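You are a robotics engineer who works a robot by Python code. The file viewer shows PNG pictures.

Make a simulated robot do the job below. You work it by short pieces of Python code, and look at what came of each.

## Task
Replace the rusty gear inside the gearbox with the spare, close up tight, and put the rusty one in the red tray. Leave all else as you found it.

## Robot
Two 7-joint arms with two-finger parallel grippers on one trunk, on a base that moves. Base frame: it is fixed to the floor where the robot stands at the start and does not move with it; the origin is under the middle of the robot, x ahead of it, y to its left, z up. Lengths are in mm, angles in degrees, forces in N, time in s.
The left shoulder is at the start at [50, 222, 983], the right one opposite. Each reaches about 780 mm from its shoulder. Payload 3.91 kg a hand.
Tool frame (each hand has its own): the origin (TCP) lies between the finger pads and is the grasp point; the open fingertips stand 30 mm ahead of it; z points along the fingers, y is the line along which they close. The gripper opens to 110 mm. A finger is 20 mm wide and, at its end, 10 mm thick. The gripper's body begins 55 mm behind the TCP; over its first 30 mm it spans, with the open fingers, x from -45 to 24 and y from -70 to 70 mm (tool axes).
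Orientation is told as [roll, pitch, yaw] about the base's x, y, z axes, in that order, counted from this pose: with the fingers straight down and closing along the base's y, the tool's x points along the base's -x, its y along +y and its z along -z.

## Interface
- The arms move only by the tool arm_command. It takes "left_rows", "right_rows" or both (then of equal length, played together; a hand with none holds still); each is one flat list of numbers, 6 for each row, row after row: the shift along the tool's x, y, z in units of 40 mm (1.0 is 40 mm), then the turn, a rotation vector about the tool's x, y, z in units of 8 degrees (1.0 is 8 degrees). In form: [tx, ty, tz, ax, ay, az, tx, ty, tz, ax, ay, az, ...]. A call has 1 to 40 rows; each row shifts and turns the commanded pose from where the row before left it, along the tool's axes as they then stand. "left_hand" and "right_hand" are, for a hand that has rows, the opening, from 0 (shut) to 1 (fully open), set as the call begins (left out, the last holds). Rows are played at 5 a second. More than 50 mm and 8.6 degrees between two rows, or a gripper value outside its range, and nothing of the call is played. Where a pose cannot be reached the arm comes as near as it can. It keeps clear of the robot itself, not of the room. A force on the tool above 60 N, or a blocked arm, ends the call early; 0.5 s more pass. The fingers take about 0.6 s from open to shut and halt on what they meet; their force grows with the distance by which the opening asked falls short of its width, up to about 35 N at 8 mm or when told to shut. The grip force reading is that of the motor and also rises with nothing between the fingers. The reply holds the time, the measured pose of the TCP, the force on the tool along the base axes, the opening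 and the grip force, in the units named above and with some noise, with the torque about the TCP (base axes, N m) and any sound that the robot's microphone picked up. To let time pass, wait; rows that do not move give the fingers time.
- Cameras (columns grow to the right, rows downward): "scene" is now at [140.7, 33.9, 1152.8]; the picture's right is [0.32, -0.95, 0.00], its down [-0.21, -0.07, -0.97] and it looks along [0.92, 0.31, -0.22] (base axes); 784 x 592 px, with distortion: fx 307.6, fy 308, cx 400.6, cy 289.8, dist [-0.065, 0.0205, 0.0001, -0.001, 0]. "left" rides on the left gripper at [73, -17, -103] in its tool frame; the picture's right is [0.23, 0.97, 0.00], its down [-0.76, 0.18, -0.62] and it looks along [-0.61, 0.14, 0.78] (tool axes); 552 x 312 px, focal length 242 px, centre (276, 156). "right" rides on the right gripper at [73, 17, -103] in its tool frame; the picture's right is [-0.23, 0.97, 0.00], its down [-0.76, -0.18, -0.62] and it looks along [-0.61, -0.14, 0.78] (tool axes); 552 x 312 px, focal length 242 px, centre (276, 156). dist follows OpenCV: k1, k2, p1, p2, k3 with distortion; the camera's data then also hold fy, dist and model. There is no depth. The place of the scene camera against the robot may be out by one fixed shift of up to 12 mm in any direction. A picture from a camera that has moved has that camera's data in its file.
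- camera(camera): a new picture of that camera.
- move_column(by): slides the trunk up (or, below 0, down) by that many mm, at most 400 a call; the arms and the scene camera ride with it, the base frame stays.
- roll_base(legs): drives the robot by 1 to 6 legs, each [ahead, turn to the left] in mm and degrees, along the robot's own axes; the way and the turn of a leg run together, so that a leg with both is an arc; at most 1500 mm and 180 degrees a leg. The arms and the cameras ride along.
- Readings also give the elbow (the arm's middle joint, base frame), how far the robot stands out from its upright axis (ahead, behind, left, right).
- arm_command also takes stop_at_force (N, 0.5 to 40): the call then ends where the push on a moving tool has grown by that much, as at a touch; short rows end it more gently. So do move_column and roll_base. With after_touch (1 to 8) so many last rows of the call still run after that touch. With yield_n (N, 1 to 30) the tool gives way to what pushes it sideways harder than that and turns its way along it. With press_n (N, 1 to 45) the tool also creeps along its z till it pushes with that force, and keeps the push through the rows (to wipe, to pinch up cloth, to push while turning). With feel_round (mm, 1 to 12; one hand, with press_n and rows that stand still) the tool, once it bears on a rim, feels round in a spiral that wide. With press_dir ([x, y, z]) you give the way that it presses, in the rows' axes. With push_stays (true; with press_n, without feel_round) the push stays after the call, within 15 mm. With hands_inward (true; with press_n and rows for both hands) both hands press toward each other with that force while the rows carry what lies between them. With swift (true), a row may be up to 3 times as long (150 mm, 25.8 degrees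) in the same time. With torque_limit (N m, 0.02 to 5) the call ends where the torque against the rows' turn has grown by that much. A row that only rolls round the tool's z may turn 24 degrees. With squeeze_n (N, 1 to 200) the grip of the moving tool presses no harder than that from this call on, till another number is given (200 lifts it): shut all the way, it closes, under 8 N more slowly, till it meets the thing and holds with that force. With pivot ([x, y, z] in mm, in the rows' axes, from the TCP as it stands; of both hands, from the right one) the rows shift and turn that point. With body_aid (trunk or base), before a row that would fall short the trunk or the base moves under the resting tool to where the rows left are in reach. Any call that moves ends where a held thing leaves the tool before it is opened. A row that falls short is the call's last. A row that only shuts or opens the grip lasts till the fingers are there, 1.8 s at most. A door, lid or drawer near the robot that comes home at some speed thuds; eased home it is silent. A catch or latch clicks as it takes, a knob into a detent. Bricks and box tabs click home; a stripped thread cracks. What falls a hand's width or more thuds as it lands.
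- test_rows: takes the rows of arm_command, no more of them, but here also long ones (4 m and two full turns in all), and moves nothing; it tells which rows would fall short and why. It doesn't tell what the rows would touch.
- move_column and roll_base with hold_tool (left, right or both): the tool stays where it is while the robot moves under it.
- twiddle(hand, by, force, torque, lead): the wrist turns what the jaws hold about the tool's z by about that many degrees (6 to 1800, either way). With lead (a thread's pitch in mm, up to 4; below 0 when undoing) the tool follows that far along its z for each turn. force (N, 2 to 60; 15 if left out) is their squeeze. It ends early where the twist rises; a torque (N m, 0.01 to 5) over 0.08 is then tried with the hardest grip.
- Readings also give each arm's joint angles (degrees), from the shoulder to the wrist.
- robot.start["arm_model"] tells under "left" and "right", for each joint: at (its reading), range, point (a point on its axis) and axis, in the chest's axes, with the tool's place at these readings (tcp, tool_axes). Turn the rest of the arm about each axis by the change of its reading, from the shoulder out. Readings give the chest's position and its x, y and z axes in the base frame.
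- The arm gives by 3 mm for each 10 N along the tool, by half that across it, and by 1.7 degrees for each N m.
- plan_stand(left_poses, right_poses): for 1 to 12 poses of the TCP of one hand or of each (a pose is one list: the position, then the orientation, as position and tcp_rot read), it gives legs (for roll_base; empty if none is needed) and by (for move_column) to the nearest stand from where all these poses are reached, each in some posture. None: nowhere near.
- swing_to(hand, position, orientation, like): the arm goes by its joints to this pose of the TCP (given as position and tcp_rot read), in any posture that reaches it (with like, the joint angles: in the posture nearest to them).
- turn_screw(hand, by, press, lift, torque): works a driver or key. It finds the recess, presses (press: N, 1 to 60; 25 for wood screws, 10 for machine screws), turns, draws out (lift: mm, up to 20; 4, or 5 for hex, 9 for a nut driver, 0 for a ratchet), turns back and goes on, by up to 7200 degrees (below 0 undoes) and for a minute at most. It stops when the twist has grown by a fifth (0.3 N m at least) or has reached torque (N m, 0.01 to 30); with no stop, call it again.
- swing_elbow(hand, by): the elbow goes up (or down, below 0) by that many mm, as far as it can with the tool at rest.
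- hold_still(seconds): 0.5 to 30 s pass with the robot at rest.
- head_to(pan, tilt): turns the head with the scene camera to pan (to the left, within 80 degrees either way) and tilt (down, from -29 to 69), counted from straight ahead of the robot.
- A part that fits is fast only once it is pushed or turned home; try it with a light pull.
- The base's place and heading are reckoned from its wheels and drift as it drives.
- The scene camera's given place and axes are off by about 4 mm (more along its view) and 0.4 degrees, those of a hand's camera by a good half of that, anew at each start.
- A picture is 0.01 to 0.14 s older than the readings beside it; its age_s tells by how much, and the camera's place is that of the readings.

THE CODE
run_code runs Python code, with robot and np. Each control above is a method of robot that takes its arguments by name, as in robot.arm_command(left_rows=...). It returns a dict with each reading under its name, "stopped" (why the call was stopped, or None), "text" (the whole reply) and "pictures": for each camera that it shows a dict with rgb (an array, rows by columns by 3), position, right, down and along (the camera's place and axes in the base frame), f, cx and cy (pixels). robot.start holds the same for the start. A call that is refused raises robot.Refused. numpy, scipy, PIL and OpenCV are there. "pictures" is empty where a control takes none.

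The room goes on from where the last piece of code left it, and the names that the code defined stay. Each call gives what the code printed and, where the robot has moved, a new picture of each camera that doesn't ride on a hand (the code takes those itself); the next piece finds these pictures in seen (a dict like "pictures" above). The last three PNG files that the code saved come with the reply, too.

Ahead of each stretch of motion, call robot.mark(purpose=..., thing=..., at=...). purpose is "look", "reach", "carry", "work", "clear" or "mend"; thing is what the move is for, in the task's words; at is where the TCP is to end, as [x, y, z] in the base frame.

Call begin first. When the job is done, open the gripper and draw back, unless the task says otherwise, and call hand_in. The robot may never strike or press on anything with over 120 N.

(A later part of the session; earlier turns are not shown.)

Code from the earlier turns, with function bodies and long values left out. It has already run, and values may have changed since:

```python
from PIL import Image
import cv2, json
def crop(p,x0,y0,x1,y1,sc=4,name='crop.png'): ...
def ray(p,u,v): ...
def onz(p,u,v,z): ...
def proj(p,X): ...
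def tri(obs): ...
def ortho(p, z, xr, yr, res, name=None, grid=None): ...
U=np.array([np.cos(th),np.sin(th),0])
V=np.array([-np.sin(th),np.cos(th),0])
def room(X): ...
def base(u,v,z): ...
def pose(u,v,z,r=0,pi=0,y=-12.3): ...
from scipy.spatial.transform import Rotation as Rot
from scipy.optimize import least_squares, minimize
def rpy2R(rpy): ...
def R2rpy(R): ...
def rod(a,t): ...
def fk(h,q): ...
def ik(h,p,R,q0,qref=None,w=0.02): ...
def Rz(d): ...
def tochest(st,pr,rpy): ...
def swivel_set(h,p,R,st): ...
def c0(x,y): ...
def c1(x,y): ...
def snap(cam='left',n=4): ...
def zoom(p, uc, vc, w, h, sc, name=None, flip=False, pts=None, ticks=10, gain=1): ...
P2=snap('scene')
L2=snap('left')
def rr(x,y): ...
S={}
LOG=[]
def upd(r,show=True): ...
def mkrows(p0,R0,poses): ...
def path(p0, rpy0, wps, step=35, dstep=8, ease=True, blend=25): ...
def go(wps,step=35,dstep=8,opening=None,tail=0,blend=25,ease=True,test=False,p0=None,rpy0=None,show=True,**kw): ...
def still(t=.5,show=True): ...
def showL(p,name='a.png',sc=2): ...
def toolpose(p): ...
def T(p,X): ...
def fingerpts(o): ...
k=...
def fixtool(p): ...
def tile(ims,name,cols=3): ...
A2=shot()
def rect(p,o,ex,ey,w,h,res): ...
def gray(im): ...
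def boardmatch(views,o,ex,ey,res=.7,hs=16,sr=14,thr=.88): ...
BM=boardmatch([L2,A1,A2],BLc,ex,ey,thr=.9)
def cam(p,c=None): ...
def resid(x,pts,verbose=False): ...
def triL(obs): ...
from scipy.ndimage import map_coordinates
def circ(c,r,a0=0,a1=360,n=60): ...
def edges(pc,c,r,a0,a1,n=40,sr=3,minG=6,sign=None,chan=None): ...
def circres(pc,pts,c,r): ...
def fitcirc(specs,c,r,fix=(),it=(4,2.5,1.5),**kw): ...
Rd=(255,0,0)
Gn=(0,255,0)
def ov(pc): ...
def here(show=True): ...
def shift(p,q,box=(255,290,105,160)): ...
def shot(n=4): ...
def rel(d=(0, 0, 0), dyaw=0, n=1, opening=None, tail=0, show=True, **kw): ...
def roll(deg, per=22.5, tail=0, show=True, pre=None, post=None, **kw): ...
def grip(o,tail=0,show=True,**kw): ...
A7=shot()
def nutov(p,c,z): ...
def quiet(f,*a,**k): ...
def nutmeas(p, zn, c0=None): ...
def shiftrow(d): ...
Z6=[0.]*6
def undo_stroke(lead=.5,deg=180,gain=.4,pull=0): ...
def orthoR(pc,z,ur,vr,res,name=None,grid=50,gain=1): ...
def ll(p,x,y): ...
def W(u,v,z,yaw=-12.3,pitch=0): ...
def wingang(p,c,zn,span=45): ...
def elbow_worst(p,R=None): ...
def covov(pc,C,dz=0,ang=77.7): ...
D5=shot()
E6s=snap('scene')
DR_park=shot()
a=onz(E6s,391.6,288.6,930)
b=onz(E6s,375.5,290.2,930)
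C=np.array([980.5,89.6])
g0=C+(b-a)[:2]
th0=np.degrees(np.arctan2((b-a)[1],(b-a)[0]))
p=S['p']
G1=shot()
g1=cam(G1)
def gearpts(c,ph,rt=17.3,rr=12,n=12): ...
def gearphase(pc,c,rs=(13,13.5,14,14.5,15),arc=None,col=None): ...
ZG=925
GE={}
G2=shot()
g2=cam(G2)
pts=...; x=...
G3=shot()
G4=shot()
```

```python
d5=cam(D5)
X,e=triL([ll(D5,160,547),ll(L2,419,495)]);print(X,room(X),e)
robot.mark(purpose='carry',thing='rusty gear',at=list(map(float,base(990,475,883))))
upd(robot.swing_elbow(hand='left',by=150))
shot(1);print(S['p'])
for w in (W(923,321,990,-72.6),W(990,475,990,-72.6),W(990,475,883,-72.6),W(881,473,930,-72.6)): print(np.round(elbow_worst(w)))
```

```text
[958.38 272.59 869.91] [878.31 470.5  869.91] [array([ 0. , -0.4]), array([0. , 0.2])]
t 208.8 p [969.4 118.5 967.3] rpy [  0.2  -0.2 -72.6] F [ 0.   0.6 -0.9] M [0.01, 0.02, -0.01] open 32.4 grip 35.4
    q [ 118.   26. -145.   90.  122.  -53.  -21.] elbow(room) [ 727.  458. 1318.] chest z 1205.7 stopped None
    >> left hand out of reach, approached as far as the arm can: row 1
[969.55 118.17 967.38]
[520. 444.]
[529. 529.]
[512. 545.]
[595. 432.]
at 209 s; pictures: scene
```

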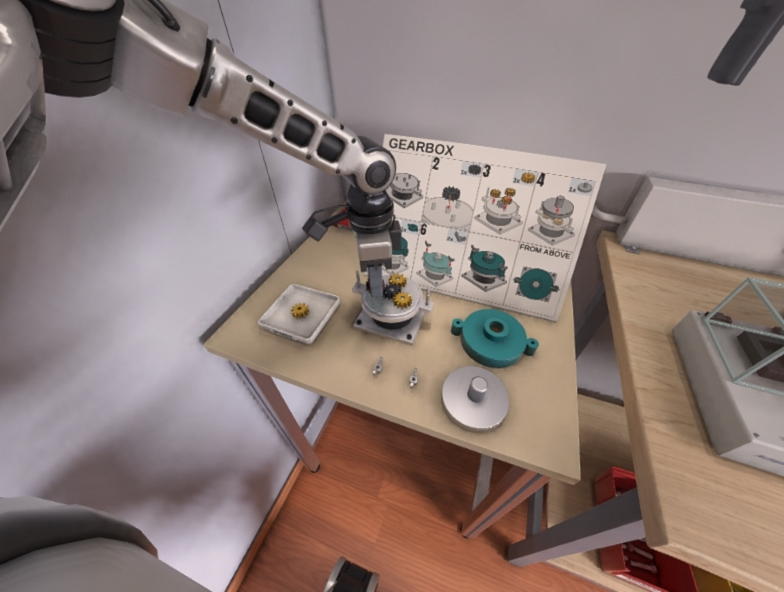

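```python
def chestframe():
    r=S['r'];return np.array(r['chest position']),np.array(r['chest axes']).T
def elbow_at(w,j3,q0=None,cf=None):
    c,A=cf or chestframe();p=A.T@(np.array(w[:3])-c);R=A.T@rpy2R(w[3:]);q0=S['q'] if q0 is None else q0
    def f(x):
        q=np.r_[x[:2],j3,x[2:]];pp,RR,_,_=fk('left',q);return np.r_[pp-p,200*Rot.from_matrix(RR@R.T).as_rotvec()]
    r=least_squares(f,np.delete(q0,2));q=np.r_[r.x[:2],j3,r.x[2:]];return q.round(),room(c+A@fk('left',q)[2][3]).round(),round(np.linalg.norm(r.fun),1)
for w in (W(990,475,990,-72.6),W(881,473,930,-72.6),W(881,473,885,-72.6),W(890,440,990,-72.6)):
    for j3 in(-145,-135,-125): print(j3,elbow_at(w,j3))
p=S['p']
go([[p[0],p[1],995,0,0,-72.6],W(985,465,995,-72.6),W(990,475,890,-72.6)],step=25,blend=25)
H0=shot(1)
rel([0,0,-12],0,8,stop_at_force=2.5)
H1=shot();showL(H1,'a.png')
```

```text
-145 (array([ 111.,   34., -145.,   59.,  130.,  -67.,  -53.]), array([ 721.,  494., 1283.]), np.float64(0.0))
-135 (array([ 108.,   37., -135.,   59.,  121.,  -70.,  -50.]), array([ 717.,  507., 1268.]), np.float64(0.0))
-125 (array([ 104.,   40., -125.,   59.,  113.,  -74.,  -48.]), array([ 713.,  516., 1252.]), np.float64(0.0))
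-145 (array([ 116.,   53., -145.,   93.,  106.,  -57.,  -33.]), array([ 656.,  568., 1274.]), np.float64(0.0))
-135 (array([ 110.,   57., -135.,   93.,  101.,  -62.,  -32.]), array([ 647.,  579., 1252.]), np.float64(0.0))
-125 (array([ 103.,   60., -125.,   93.,   96.,  -67.,  -31.]), array([ 641.,  586., 1233.]), np.float64(0.0))
-145 (array([ 109.,   51., -145.,   90.,  105.,  -51.,  -33.]), array([ 671.,  560., 1253.]), np.float64(0.0))
-135 (array([ 103.,   55., -135.,   90.,   99.,  -56.,  -31.]), array([ 661.,  572., 1233.]), np.float64(0.0))
-125 (array([  97.,   58., -125.,   90.,   94.,  -61.,  -31.]), array([ 652.,  580., 1215.]), np.float64(0.0))
-145 (array([ 124.,   49., -145.,   95.,  112.,  -62.,  -30.]), array([ 657.,  553., 1308.]), np.float64(0.0))
-135 (array([ 118.,   53., -135.,   95.,  106.,  -68.,  -28.]), array([ 652.,  567., 1284.]), np.float64(0.0))
-125 (array([ 112.,   56., -125.,   95.,  101.,  -73.,  -27.]), array([ 649.,  576., 1262.]), np.float64(0.0))
t 211.8 p [1068.2  253.   888.5] rpy [ -0.1  -0.1 -72.7] F [0.1 0.1 0.1] M [0.0, 0.03, 0.01] open 32.4 grip 34.7
    q [  89.   37. -120.   52.  110.  -66.  -50.] elbow(room) [ 728.  505. 1190.] chest z 1205.9 stopped None
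    >> left joints allow a turn about the tool's z of: [120.0, -220.0]
t 213.6 p [1069.5  252.8  881.8] rpy [ -0.1  -0.1 -72.7] F [-0.6 -0.3  0.1] M [0.0, -0.03, 0.03] open 32.4 grip 34.9
    q [  88.   37. -120.   51.  110.  -65.  -50.] elbow(room) [ 726.  504. 1190.] chest z 1205.8 stopped stopped in row 7 (left hand): the force on the tool changed by as much as was asked; the commanded pose now lies on the row's line, as far along as the tool got
    >> left joints allow a turn about the tool's z of: [120.0, -230.0]
    >> stopped in row 7 (left hand): the force on the tool changed by as much as was asked; the commanded pose now lies on the row's line, as far along as the tool got
at 214 s; pictures: scene, a.png
```

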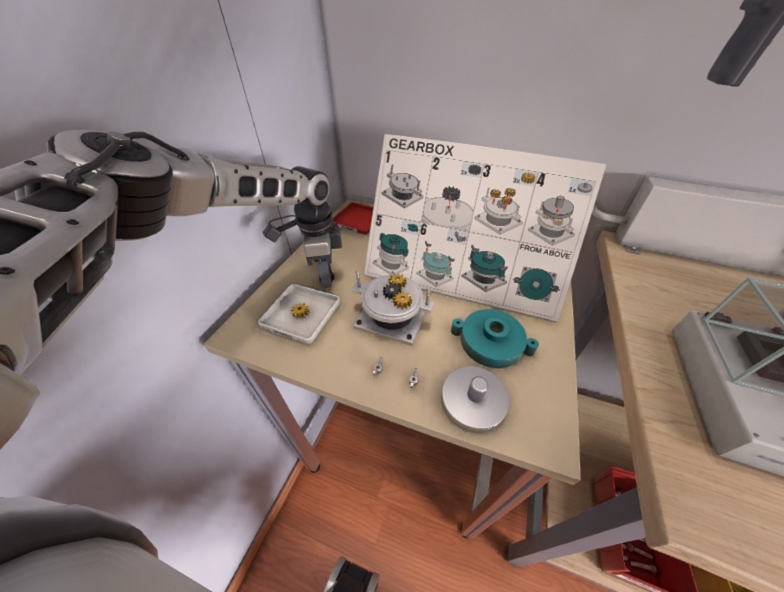

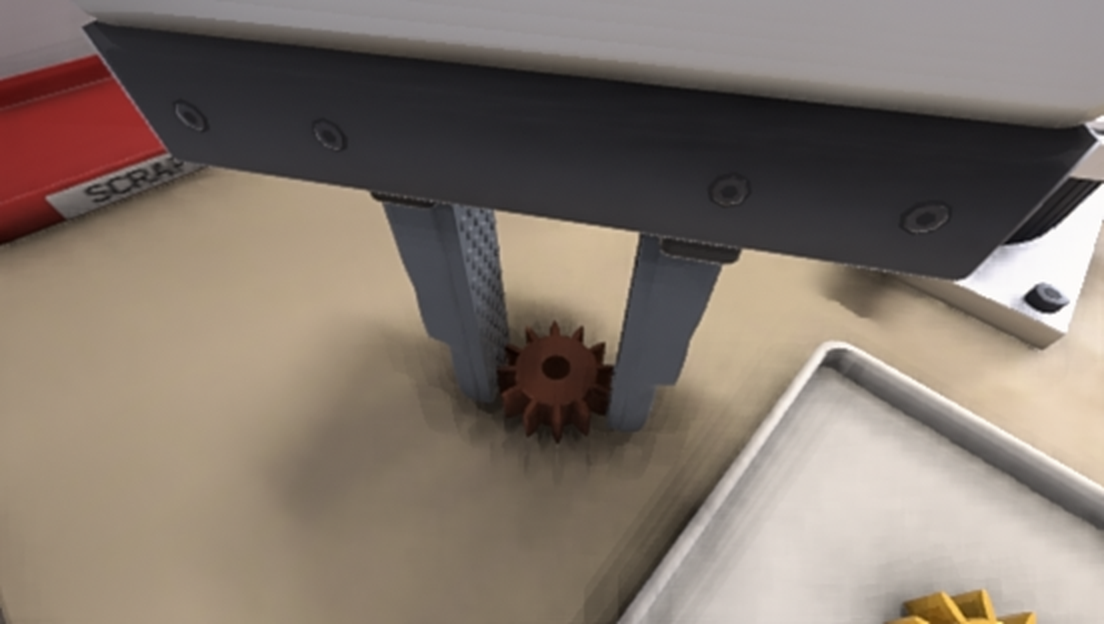

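```python
import re
for t in LOG[::12]+LOG[-3:]:
    el=np.array(eval(re.search(r'left_elbow: (\[.*\])',t).group(1)));so=eval(re.search(r'stands out: (\[.*\])',t).group(1));rb=eval(re.search(r'robot x, y, heading: (\[.*\])',t).group(1))
    h=np.radians(rb[2]);print(room(el).round(),so,'beyond elbow %.0f'%(so[2]-(el[:2]-rb[:2])@[-np.sin(h),np.cos(h)]),room(np.r_[rb[:2],0]))
def vplane(pc,a,b):
    o,d1=ray(pc,*a);_,d2=ray(pc,*b);n=np.cross(d1,d2);n/=np.linalg.norm(n);return o,n
o1,n1=vplane(d5,ll(D5,2,40)[1:],ll(D5,188,262)[1:]);o2,n2=vplane(E6s,(219,1),(250,110));o3,n3=vplane(P2,(219,1),(291,250))
print(n1,n3)
X=np.linalg.solve([n1,n3,[0,0,1]],[n1@o1,n3@o3,950]);print('seam',room(X))
a7=cam(A7)
for uv in((2,318),(222,362)): print('skirting foot',room(onz(a7,*ll(A7,*uv)[1:],0)))
for uv in((2,300),(222,350)): print('skirting top',room(onz(a7,*ll(A7,*uv)[1:],60)))
for uv in((22,622),(352,198)): print('table front',room(onz(a7,*ll(A7,*uv)[1:],850)))
for uv in((2,458),(275,180)): print('table left',room(onz(d5,*ll(D5,*uv)[1:],850)))
print('scene: table left',room(onz(P2,204,343,850)),room(onz(P2,320,227,850)),'skirting foot',room(onz(P2,303,463,0)),room(onz(P2,238,585,0)),'top',room(onz(P2,299,460,60)),room(onz(P2,228,585,60)))
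zoom(P2,270,480,200,220,4,'a.png',ticks=20)
```

```text
[ 620.  462. 1434.] [425.0, 293.0, 421.0, 422.0] beyond elbow 71 [430.45 110.43   0.  ]
[ 758.  422. 1270.] [563.0, 293.0, 382.0, 422.0] beyond elbow 72 [430.65 110.48   0.  ]
[ 758.  433. 1256.] [569.0, 293.0, 389.0, 422.0] beyond elbow 69 [430.67 110.38   0.  ]
[ 756.  432. 1252.] [568.0, 293.0, 392.0, 421.0] beyond elbow 73 [430.67 110.38   0.  ]
[ 758.  437. 1245.] [568.0, 293.0, 393.0, 422.0] beyond elbow 69 [430.65 110.48   0.  ]
[ 750.  461. 1216.] [429.0, 293.0, 414.0, 423.0] beyond elbow 65 [430.65 110.48   0.  ]
[ 711.  525. 1237.] [565.0, 293.0, 479.0, 422.0] beyond elbow 66 [430.65 110.48   0.  ]
[ 709.  529. 1219.] [565.0, 293.0, 481.0, 422.0] beyond elbow 65 [430.65 110.48   0.  ]
[ 709.  528. 1223.] [570.0, 293.0, 481.0, 422.0] beyond elbow 66 [430.65 110.48   0.  ]
[ 714.  520. 1185.] [430.0, 293.0, 472.0, 422.0] beyond elbow 64 [430.65 110.48   0.  ]
[ 735.  490. 1214.] [556.0, 293.0, 445.0, 423.0] beyond elbow 67 [430.65 110.48   0.  ]
[ 726.  504. 1190.] [622.0, 293.0, 457.0, 423.0] beyond elbow 65 [430.65 110.48   0.  ]
[ 727.  458. 1318.] [552.0, 293.0, 416.0, 423.0] beyond elbow 71 [430.65 110.48   0.  ]
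[ 728.  505. 1190.] [622.0, 293.0, 458.0, 423.0] beyond elbow 66 [430.65 110.48   0.  ]
[ 726.  504. 1190.] [622.0, 293.0, 457.0, 423.0] beyond elbow 65 [430.65 110.48   0.  ]
[-0.74  0.67 -0.01] [-0.53  0.85  0.  ]
seam [1084.95  659.93  950.  ]
skirting foot [-735.28  604.2     0.  ]
skirting foot [-42.51 622.91   0.  ]
skirting top [-698.14  628.92   60.  ]
skirting top [ -9.77 627.66  60.  ]
table front [752.41 130.31 850.  ]
table front [750.01 392.53 850.  ]
table left [899.46 606.13 850.  ]
table left [1163.22  604.29  850.  ]
scene: table left [745.36 612.77 850.  ] [1168.86  612.9   850.  ] skirting foot [777.63 638.66   0.  ] [394.07 634.07   0.  ] top [771.19 636.29  60.  ] [390.74 640.22  60.  ]
at 214 s; pictures: a.png
```

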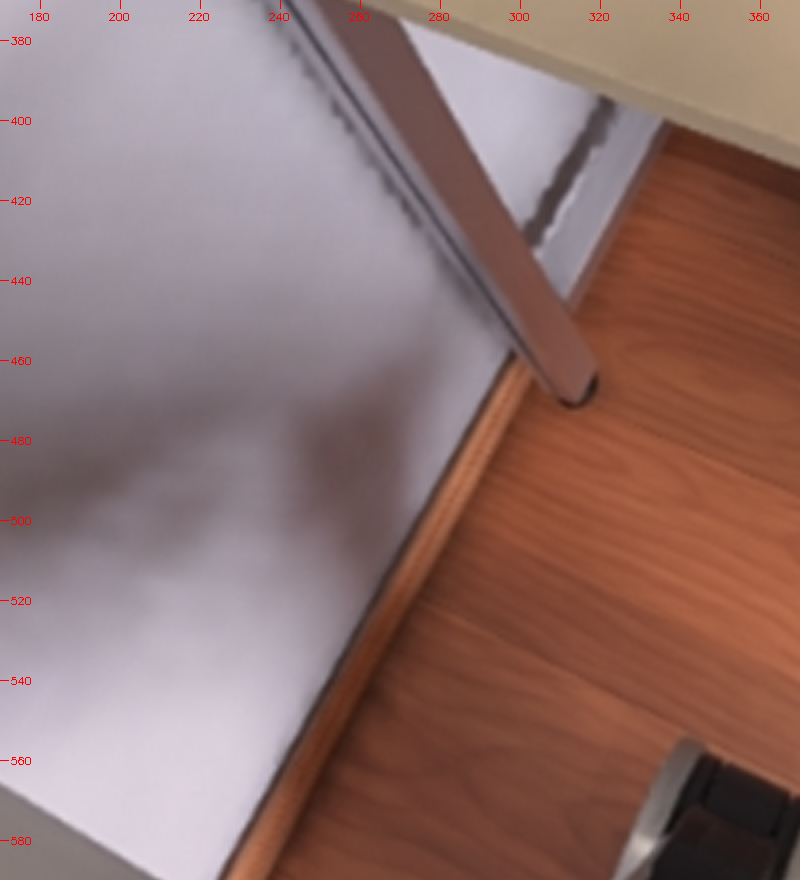

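```python
robot.mark(purpose='clear',thing='rusty gear',at=[1069,253,915])
grip(46,show=False)
RG_park=shot();print(RG_park['tp'],R2rpy(RG_park['tR']))
rel([0,0,35],0,3)
H2=shot()
robot.mark(purpose='reach',thing='spare gear',at=[960,274,885])
upd(robot.roll_base(legs=[[-105,0]]));print(S['r']['robot x, y, heading'])
still(.5,False)
H3=shot();showL(H3,'a.png')
```

```text
[1069.11  252.05  882.68] [ -0.13  -0.03 -72.7 ]
t 215.3 p [1069.3  253.   916.8] rpy [  0.   -0.1 -72.7] F [-0.1 -0.5  0.4] M [0.01, -0.03, -0.01] open 46.4 grip 0.1
    q [  92.   39. -119.   55.  108.  -69.  -49.] elbow(room) [ 725.  510. 1205.] chest z 1205.9 stopped None
    >> left joints allow a turn about the tool's z of: [120.0, -220.0]
t 216.7 p [964.4 275.5 916.3] rpy [ -0.1  -0.2 -72.6] F [-0.6 -0.2  0.6] M [0.0, -0.03, 0.02] open 46.4 grip 0.1
    q [  92.   39. -119.   54.  108.  -69.  -49.] elbow(room) [ 615.  510. 1204.] chest z 1206.4 stopped None
[336.8, 35.4, -11.9]
at 217 s; pictures: scene, a.png
```

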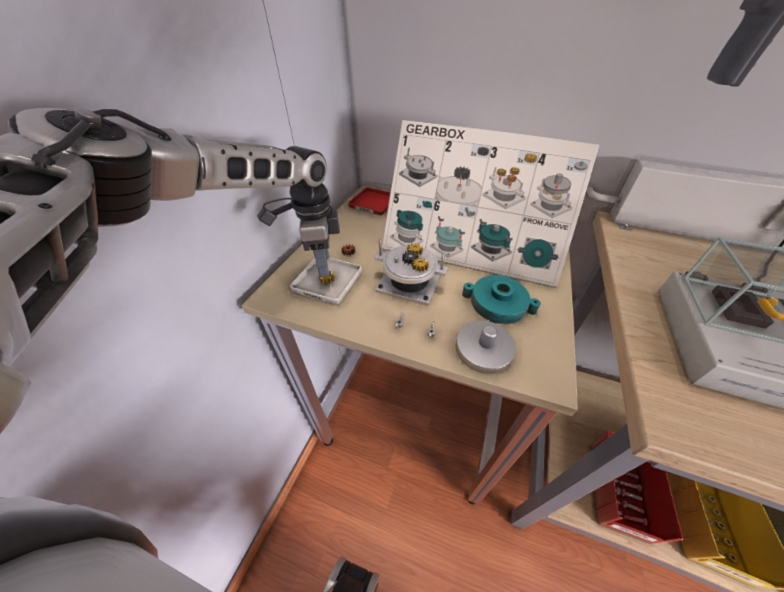

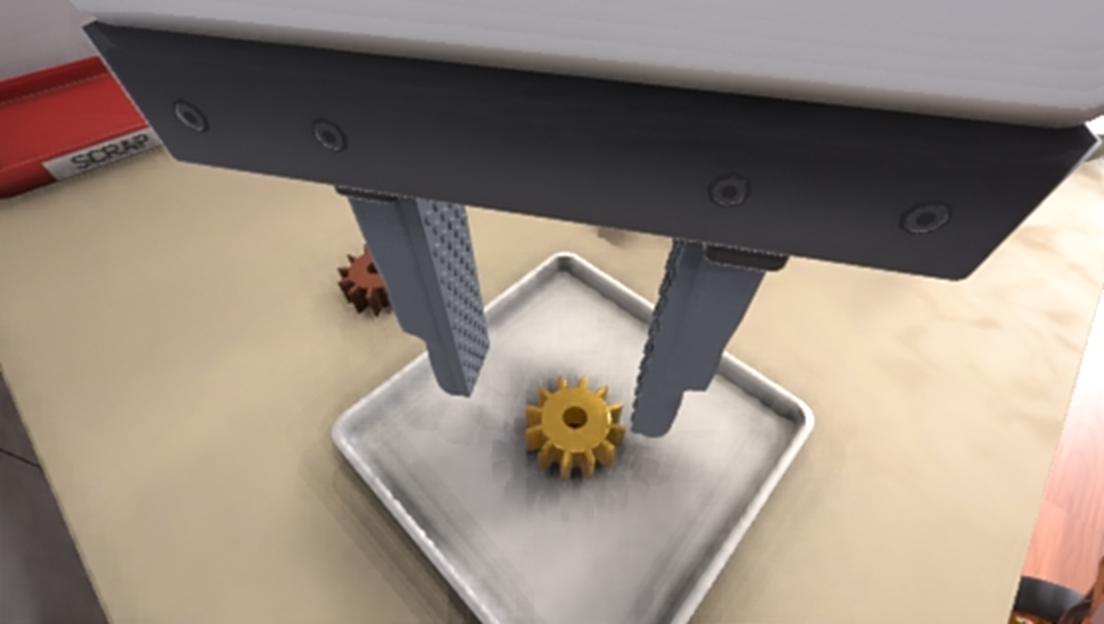

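```python
h3=cam(H3)
# reference: rusty gear in the hand
g4=cam(G4);zt=G4['tp'][2]-20.6
xr,E=fitcirc([(g4,-180,180)],[*G4['tp'][:2],zt],3.9,fix=(2,),it=(2.5,1.2,1));REFG=G4['tR'].T@(xr[:3]-G4['tp']);phr=gearphase(g4,xr[:3]);print('rusty in tool',REFG,'phase-yaw',(phr-R2rpy(G4['tR'])[2])%30)
c0_=onz(h3,*ll(H3,574,417)[1:],864.5)
xs,E=fitcirc([(h3,-180,180)],c0_,3.9,fix=(2,),it=(2.5,1.2,1));phs=gearphase(h3,xs[:3]);print(xs,phs,(phs-S['rpy'][2])%30,xs[:3]-H3['tp'])
def orthoT(p,c,z,yaw,half=22,res=.08):
    pc=cam(p);a=np.arange(-half,half,res);A,B=np.meshgrid(a,a,indexing='ij');e1=np.array([np.cos(np.radians(yaw)),np.sin(np.radians(yaw)),0]);e2=np.array([-e1[1],e1[0],0])
    P=np.r_[c[:2],z]-A.reshape(-1,1)*e1-B.reshape(-1,1)*e2;uv=proj(pc,P)
    im=cv2.remap(p['rgb'],uv[:,0].reshape(A.shape).astype('f4'),uv[:,1].reshape(A.shape).astype('f4'),cv2.INTER_CUBIC);im=(255*(im/255.)**(1/1.3)).astype('u1');m=len(a)//2
    for r in(3.9,12,17.3): 
        for t in np.radians(np.arange(0,360,5)): cv2.circle(im,(int(m+r/res*np.cos(t)),int(m+r/res*np.sin(t))),1,(0,255,0),-1)
    for t in np.radians(np.arange(15,360,30)): cv2.line(im,(int(m+18/res*np.cos(t)),int(m+18/res*np.sin(t))),(int(m+21/res*np.cos(t)),int(m+21/res*np.sin(t))),(0,0,255),1)
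    return im
tile([orthoT(G4,xr,zt,phr-15-60),orthoT(H3,xs,864.5,phs-15-60)],'a.png',2)
```

```text
circle [970.01 117.84 946.92   3.99] n 72 mad 0.04
rusty in tool [-0.4   0.22 20.6 ] phase-yaw 14.390475704633147
circle [959.15 271.45 864.5    4.13] n 72 mad 0.04
[959.15 271.45 864.5    4.13] 17.517689203071143 0.13609782869289688 [ -5.35  -4.25 -53.32]
at 217 s; pictures: a.png
```

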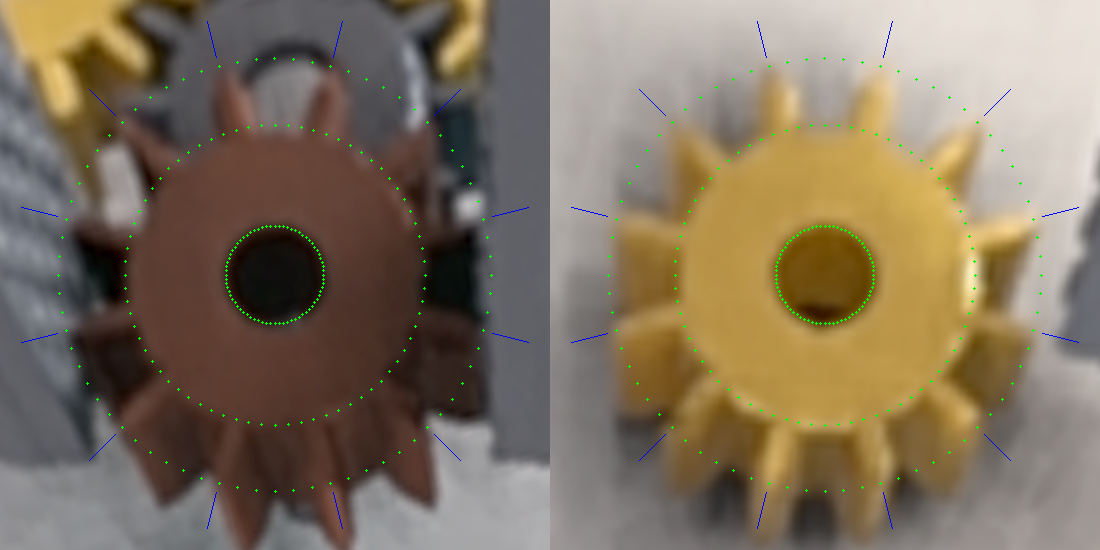

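```python
go([[xs[0],xs[1],903,0,0,-57.5],[xs[0],xs[1],885.5,0,0,-57.5]],step=10,blend=8,tail=1)
H4=shot();h4=cam(H4)
def gearmeas(p,zt,c0=None):
    pc=cam(p);c0=p['tp'][:2] if c0 is None else c0
    x,E=quiet(fitcirc,[(pc,-180,180)],[*c0[:2],zt],4.0,fix=(2,),it=(3,1.5,1));ph=gearphase(pc,x[:3])
    t=p['tR'].T@(x[:3]-p['tp']);print('gear',x,'in tool',t,'phase',ph,'phase-yaw %.1f'%((ph-R2rpy(p['tR'])[2])%30));return x,t,ph
x,t,ph=gearmeas(H4,864.5)
tile([orthoT(G4,xr,zt,-72.8),orthoT(H4,x,864.5,S['rpy'][2])],'a.png',2)
```

```text
t 218.8 p [960.2 270.8 884.2] rpy [  0.    0.  -57.5] F [0.5 0.2 0.1] M [0.01, 0.02, -0.01] open 46.4 grip 0.1
    q [  88.   37. -119.   53.  108.  -66.  -34.] elbow(room) [ 618.  503. 1185.] chest z 1206.4 stopped None
    >> left joints allow a turn about the tool's z of: [140.0, -210.0]
gear [960.46 272.13 864.5    4.24] in tool [ 1.53 -0.32 20.5 ] phase 17.07242172734098 phase-yaw 14.6
at 219 s; pictures: scene, a.png
```

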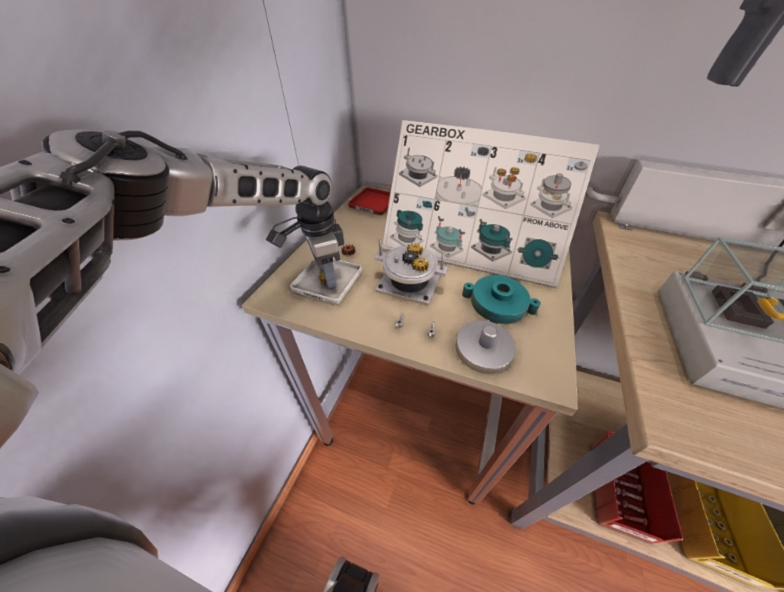

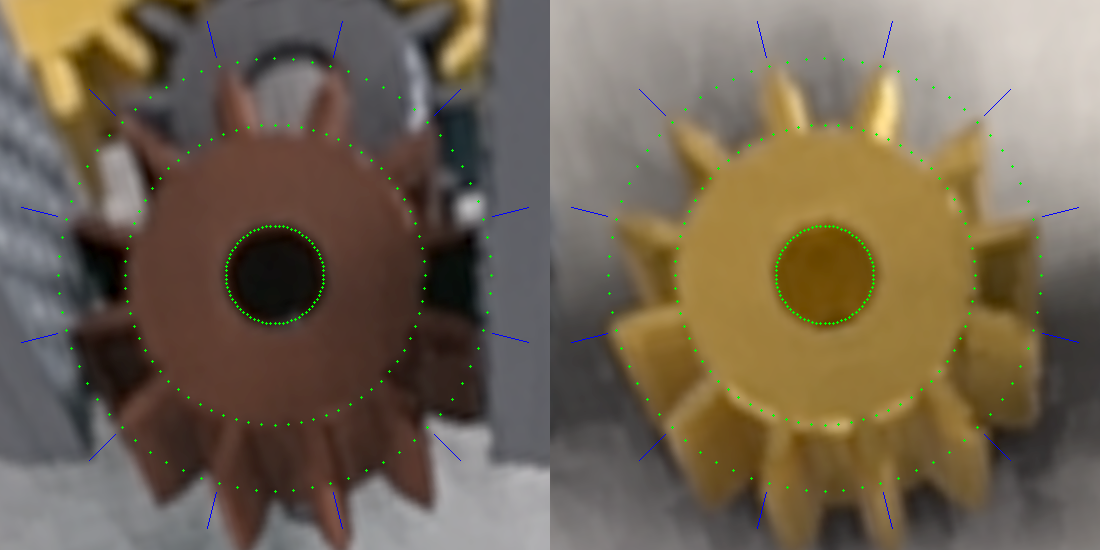

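```python
upd(robot.arm_command(left_rows=[2.0/40,-0.4/40,-0.4/40,0,0,0]+Z6*3,left_hand=0))
H5=shot()
x,t,ph=gearmeas(H5,H5['tp'][2]-20.6)
tile([zoom(p,275,125,90,90,7,flip=True,gain=1.3) for p in(G4,H5)],'a.png',2)
```

```text
t 219.7 p [958.6 274.  885.5] rpy [ -0.1   0.  -57.5] F [ 0.8 -0.6  0.1] M [-0.01, 0.03, 0.03] open 32.6 grip 35.3
    q [  88.   38. -119.   54.  108.  -66.  -34.] elbow(room) [ 617.  509. 1191.] chest z 1206.4 stopped None
    >> left joints allow a turn about the tool's z of: [140.0, -210.0]
gear [959.04 274.43 865.15   4.21] in tool [ 0.43  0.49 20.6 ] phase 16.956992535524407 phase-yaw 14.4
at 220 s; pictures: scene, a.png
```

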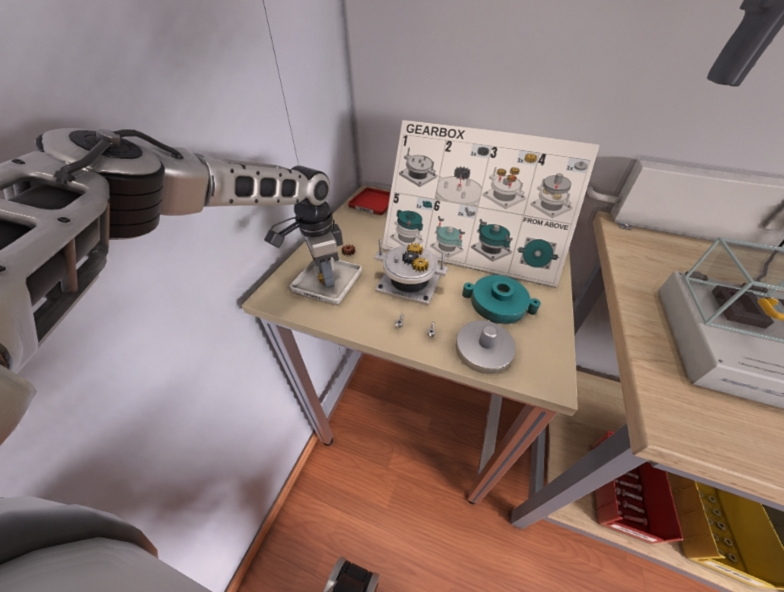

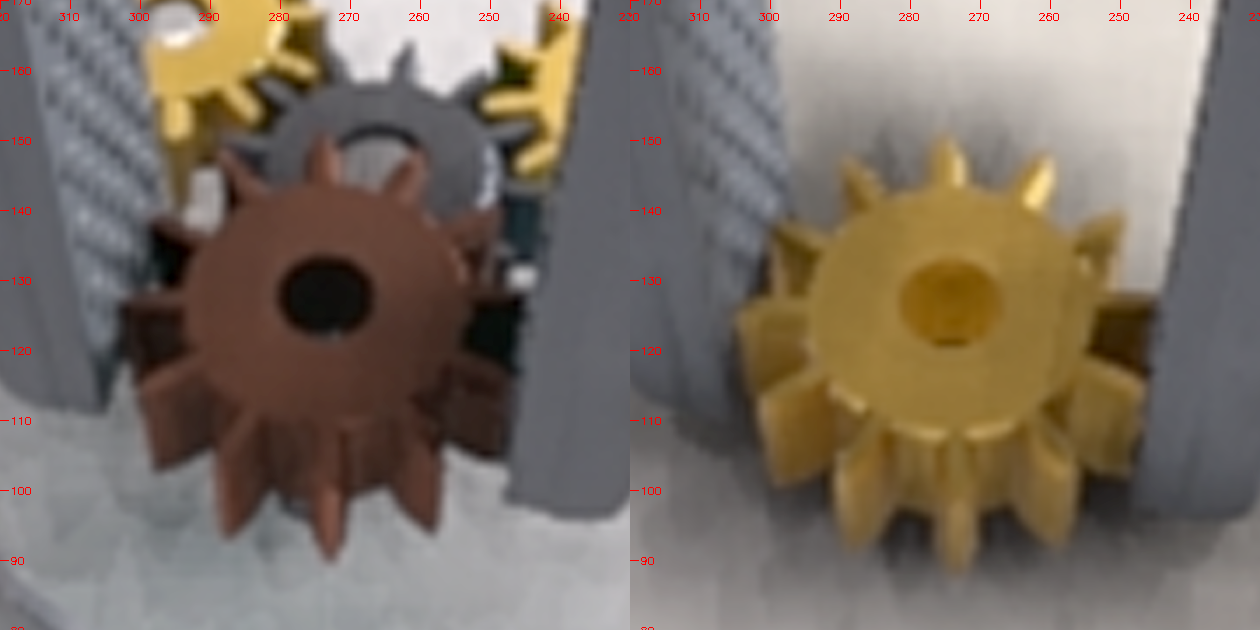

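```python
robot.mark(purpose='carry',thing='spare gear',at=[970.4,117.3,946])
p=S['p'];gp=room(np.r_[GE['rusty'][:2],0])
wps=[[p[0],p[1],930,0,0,-57.5],W(gp[0]-90,gp[1]+60,982,-68),W(gp[0]-107,gp[1],982,-72.7)]
print([np.round(elbow_worst(w)) for w in wps])
go(wps,step=28,blend=30)
upd(robot.roll_base(legs=[[105,0]]));print(S['r']['robot x, y, heading'])
still(.5,False)
I1=shot();showL(I1,'a.png');print(I1['tp'])
tile([zoom(p,275,120,130,150,5,flip=True,gain=1.3) for p in(G4,I1)],'b.png',2)
```

```text
[array([525., 531.]), array([537., 464.]), array([519., 445.])]
t 222.2 p [864.7 141.9 981.5] rpy [  0.1   0.2 -72.8] F [ 0.2 -0.7 -0.5] M [-0.01, 0.02, 0.01] open 32.6 grip 34.9
    q [ 105.   38. -119.   90.  103.  -71.  -14.] elbow(room) [ 613.  507. 1263.] chest z 1204.2 stopped None
    >> left joints allow a turn about the tool's z of: [160.0, -190.0]
t 223.6 p [970.7 118.1 980.8] rpy [  0.1   0.2 -72.9] F [-0.4 -0.3 -0.8] M [-0.01, 0.03, 0.01] open 32.6 grip 35.3
    q [ 105.   38. -119.   90.  103.  -71.  -14.] elbow(room) [ 720.  505. 1260.] chest z 1206.2 stopped None
[446.8, 20.4, -12.0]
[971.22 118.35 980.56]
at 224 s; pictures: scene, a.png, b.png
```

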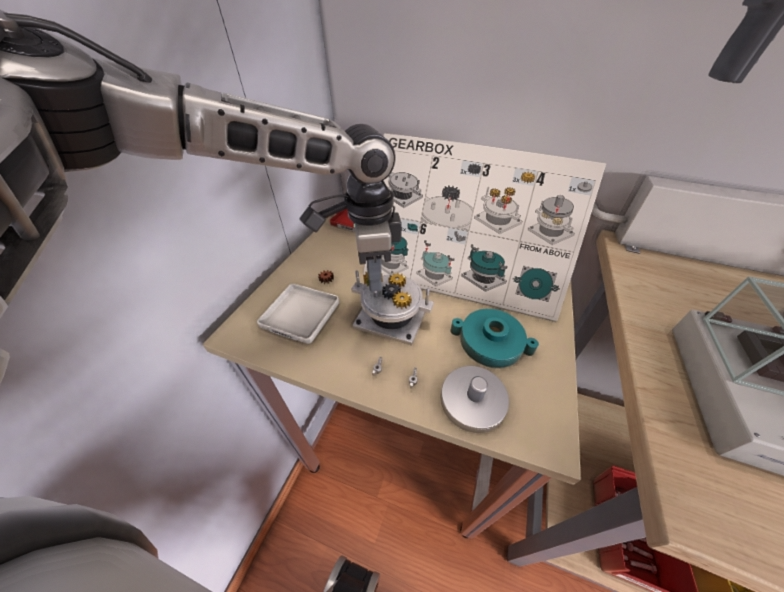

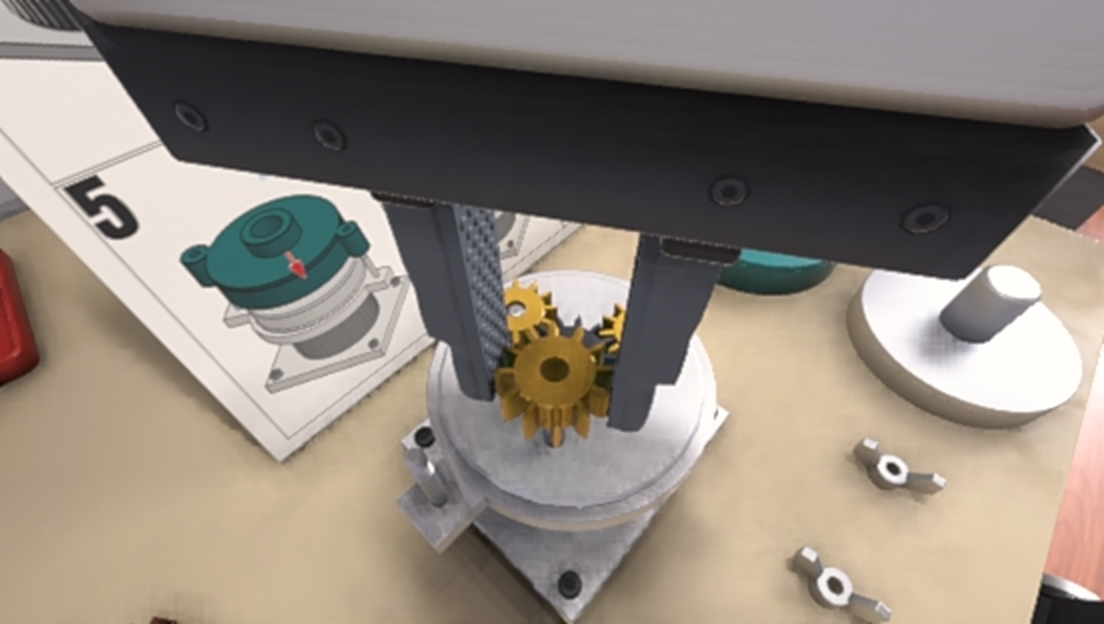

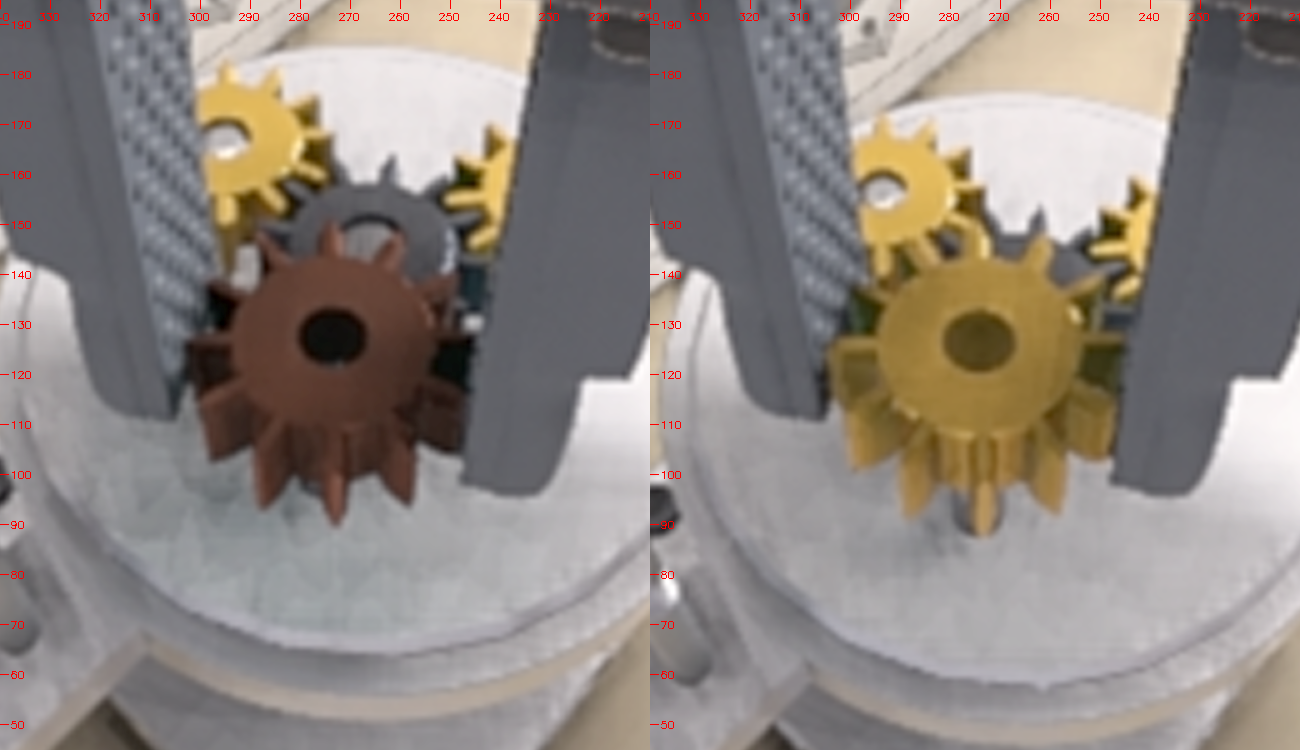

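```python
BP=np.array([triL(o)[0] for _,o in BM if len(o)==3 or any(p is A2 for p,_,_ in o) or 1])
for it in range(4):
    bc=np.median(BP,0) if it==0 else BP[k].mean(0);Q=BP if it==0 else BP[k]
    bn=np.linalg.svd(Q-Q.mean(0))[2][2];bc=Q.mean(0);dd=(BP-bc)@bn;k=abs(dd)<max(2*np.median(abs(dd))*1.5,.8)
print(room(bc),bn@U,bn@V,bn[2],np.std(dd[k]),k.sum())
def onplane(pc,uv,o,n):
    uv=np.atleast_2d(uv);d=pc['along']+np.outer((uv[:,0]-pc['cx'])/pc['f'],pc['right'])+np.outer((uv[:,1]-pc['cy'])/pc['f'],pc['down'])
    return pc['position']+d*(((o-pc['position'])@n)/(d@n))[:,None]
EZ=np.array([0,0,1.])
def lm_board(ref,poly,maxn=25):
    g=gray(ref['rgb']);m=np.zeros(g.shape,'u1');cv2.fillPoly(m,[np.array([ll(ref,x,y)[1:] for x,y in poly]).round().astype('i4')],255);m=cv2.erode(m,np.ones((15,15),'u1'))
    c=cv2.goodFeaturesToTrack(g,maxn,.05,9,mask=m,blockSize=7)
    return [(ref,uv.astype(float),bc,bn,7,.6) for uv in c[:,0]]
def lm(ref,x,y,z,hs=6,w=1): return (ref,np.array(ll(ref,x,y)[1:]),np.array([0,0,z]),EZ,hs,w)
def localize(p,LM,show=True,sr=8,rsd=.2,name=None):
    est=dict(p);x=np.zeros(6)
    def pose(x): 
        e=dict(p);e['tp']=p['tp']+x[:3];e['tR']=Rot.from_rotvec(np.radians(x[3:])).as_matrix()@p['tR'];return e
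    g=gray(p['rgb'])
    for it,s_ in enumerate((sr,3,2)):
        pc=cam(pose(x));X=[];uvs=[];ws=[]
        for ref,uv,o,n,hs,w in LM:
            rc=cam(ref);P=onplane(rc,uv,o,n)[0];u0=proj(pc,P)[0]
            if not(hs<u0[0]<551-hs and hs<u0[1]<311-hs): continue
            a=np.arange(-hs,hs+.1,.5);A,B=np.meshgrid(a,a);pr=proj(rc,onplane(pc,np.c_[A.ravel(),B.ravel()]+u0,o,n))
            t=cv2.remap(gray(ref['rgb']),pr[:,0].reshape(A.shape).astype('f4'),pr[:,1].reshape(A.shape).astype('f4'),cv2.INTER_CUBIC,borderMode=cv2.BORDER_REPLICATE)
            a=np.arange(-hs-s_,hs+s_+.1,.5);A,B=np.meshgrid(a,a);im=cv2.remap(g,(A+u0[0]).astype('f4'),(B+u0[1]).astype('f4'),cv2.INTER_CUBIC,borderMode=cv2.BORDER_REPLICATE)
            m=cv2.matchTemplate(im,t,cv2.TM_CCOEFF_NORMED);b,a=np.unravel_index(m.argmax(),m.shape)
            if m.max()<.8 or min(a,b)==0 or max(a,b)==m.shape[0]-1: continue
            da=.5*(m[b,a-1]-m[b,a+1])/(m[b,a-1]-2*m[b,a]+m[b,a+1]);db=.5*(m[b-1,a]-m[b+1,a])/(m[b-1,a]-2*m[b,a]+m[b+1,a])
            X.append(P);uvs.append(u0+[(a+da)/2-s_,(b+db)/2-s_]);ws.append(w)
        X=np.array(X);uvs=np.array(uvs);ws=np.array(ws)[:,None]
        f=lambda x:np.r_[((proj(cam(pose(x)),X)-uvs)*ws/.25).ravel(),x[:2]/8,x[2]/1.5,x[3:5]/rsd,x[5]/.5]
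        s=least_squares(f,x,loss='soft_l1');x=s.x
    e=pose(x);res=proj(cam(e),X)-uvs;sd=np.sqrt(np.diag(np.linalg.inv(s.jac.T@s.jac)))
    if show: print('localized: n',len(X),'of',len(LM),'mad %.2f'%np.median(abs(res)),'corr',x,'sd',sd[:3],'->',e['tp'],R2rpy(e['tR']))
    if name: zoom(p,276,156,552,312,2.2,name,flip=True,ticks=0,pts=[(uvs,Gn,3),(uvs+10*res,Rd,2)])
    return e
showL(G3,'a.png');showL(G4,'b.png')
```

```text
[1074.76  234.66  924.5 ] 0.8746714660536922 0.02213390370409543 -0.4842106120050469 1.4496638997171338 80
at 224 s; pictures: a.png, b.png
```

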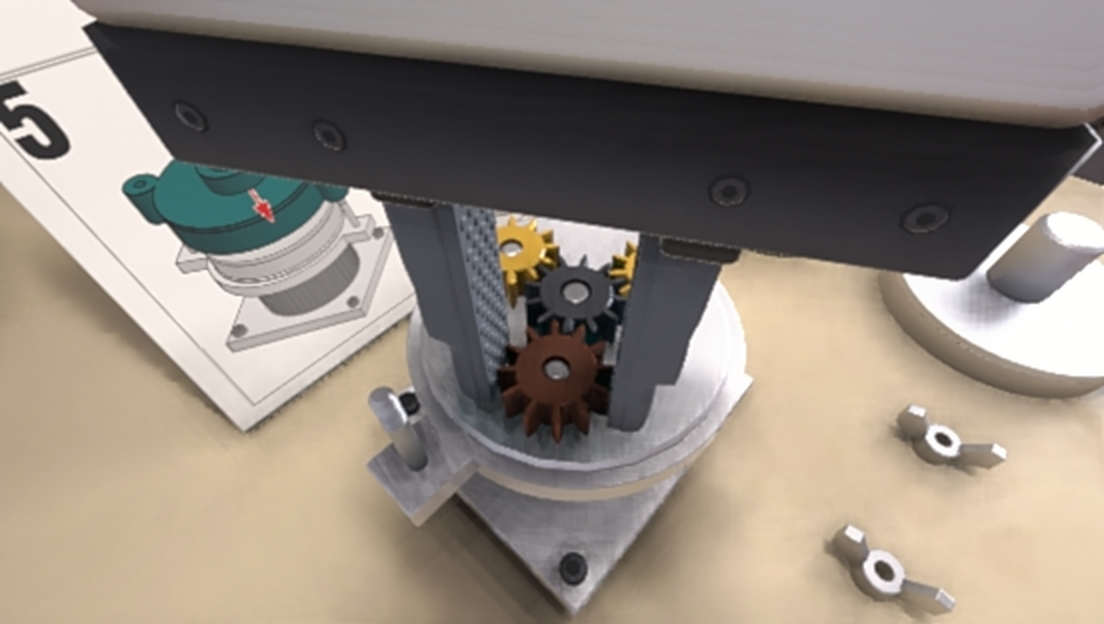

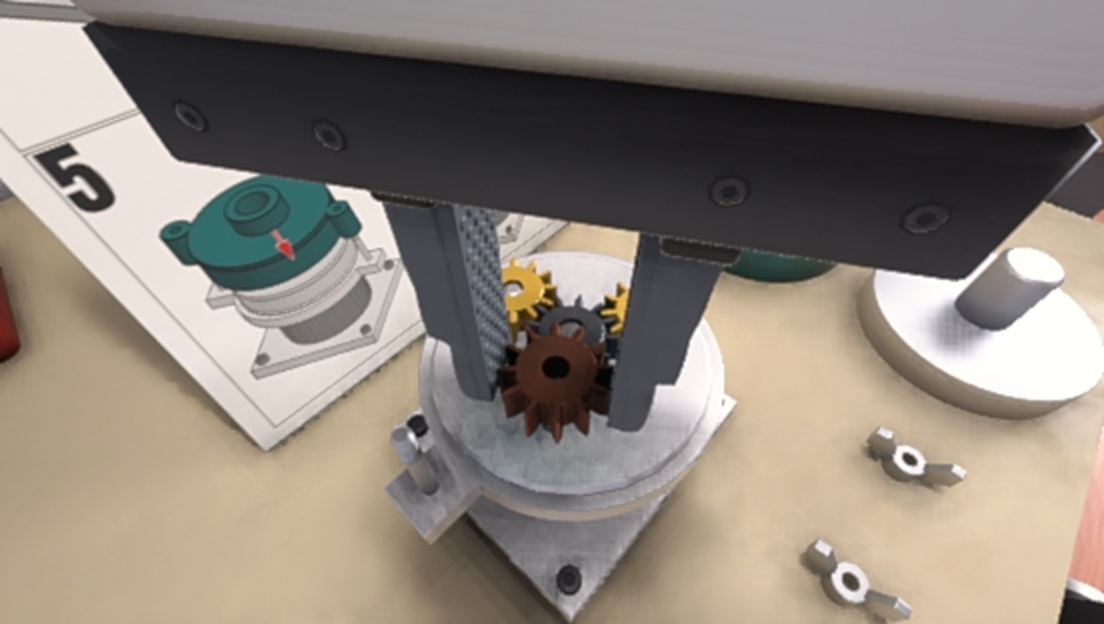

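```python
LMG=lm_board(G3,[(0,70),(60,60),(165,175),(365,210),(405,300),(245,420),(0,160)])+[lm(G3,572,567,865,w=1.5),lm(G3,372,465,909.5,5),lm(G3,418,516,906,5),lm(G3,941,441,858,w=1.5),lm(G3,883,572,858,w=1.5),lm(G3,535,243,925,6,1.5),lm(G3,585,268,925,5),lm(G3,1075,232,902,9,.7),lm(G3,748,380,863,4,.7)]
for p in (G2,G4,G1): localize(p,LMG);print('   read',p['tp'])
e=localize(I1,LMG,name='a.png');print('G3',G3['tp'],R2rpy(G3['tR']))
# compare in-hand poses on the sharp silhouette points
for p in(G4,I1,H5):
    x,t,ph=gearmeas(p,p['tp'][2]-20.6)
im=[zoom(p,275,120,70,70,9,flip=True,gain=1.3,ticks=5) for p in(G4,I1)];tile(im,'b.png',2)
```

```text
localized: n 26 of 28 mad 0.04 corr [-0.01  0.06 -0.04  0.01  0.01  0.01] sd [0.07 0.08 0.07] -> [970.54 117.33 945.68] [  0.26  -0.13 -72.72]
   read [970.54 117.27 945.72]
localized: n 28 of 28 mad 0.06 corr [-0.06 -0.69  0.03 -0.02  0.01 -0.02] sd [0.11 0.12 0.09] -> [969.5  117.47 967.54] [  0.29  -0.15 -72.75]
   read [969.56 118.16 967.52]
localized: n 27 of 28 mad 0.12 corr [ 0.13  0.26 -0.45 -0.03 -0.01 -0.11] sd [0.13 0.13 0.09] -> [973.17 117.2  973.15] [ -0.2    0.36 -73.77]
   read [973.04 116.94 973.6 ]
localized: n 28 of 28 mad 0.10 corr [-1.4  -0.69  0.24 -0.04 -0.09 -0.07] sd [0.15 0.16 0.1 ] -> [969.83 117.67 980.8 ] [  0.23   0.11 -72.89]
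G3 [970.56 117.49 945.61] [  0.27  -0.13 -72.73]
gear [970.01 117.84 946.92   3.99] in tool [-0.4   0.22 20.6 ] phase 1.6654614950820443 phase-yaw 14.4
gear [971.6  118.95 959.96   4.18] in tool [ 0.4   0.48 20.6 ] phase 1.4572029740696386 phase-yaw 14.3
gear [959.04 274.43 865.15   4.21] in tool [ 0.43  0.49 20.6 ] phase 16.956992535524407 phase-yaw 14.4
at 224 s; pictures: a.png, b.png
```

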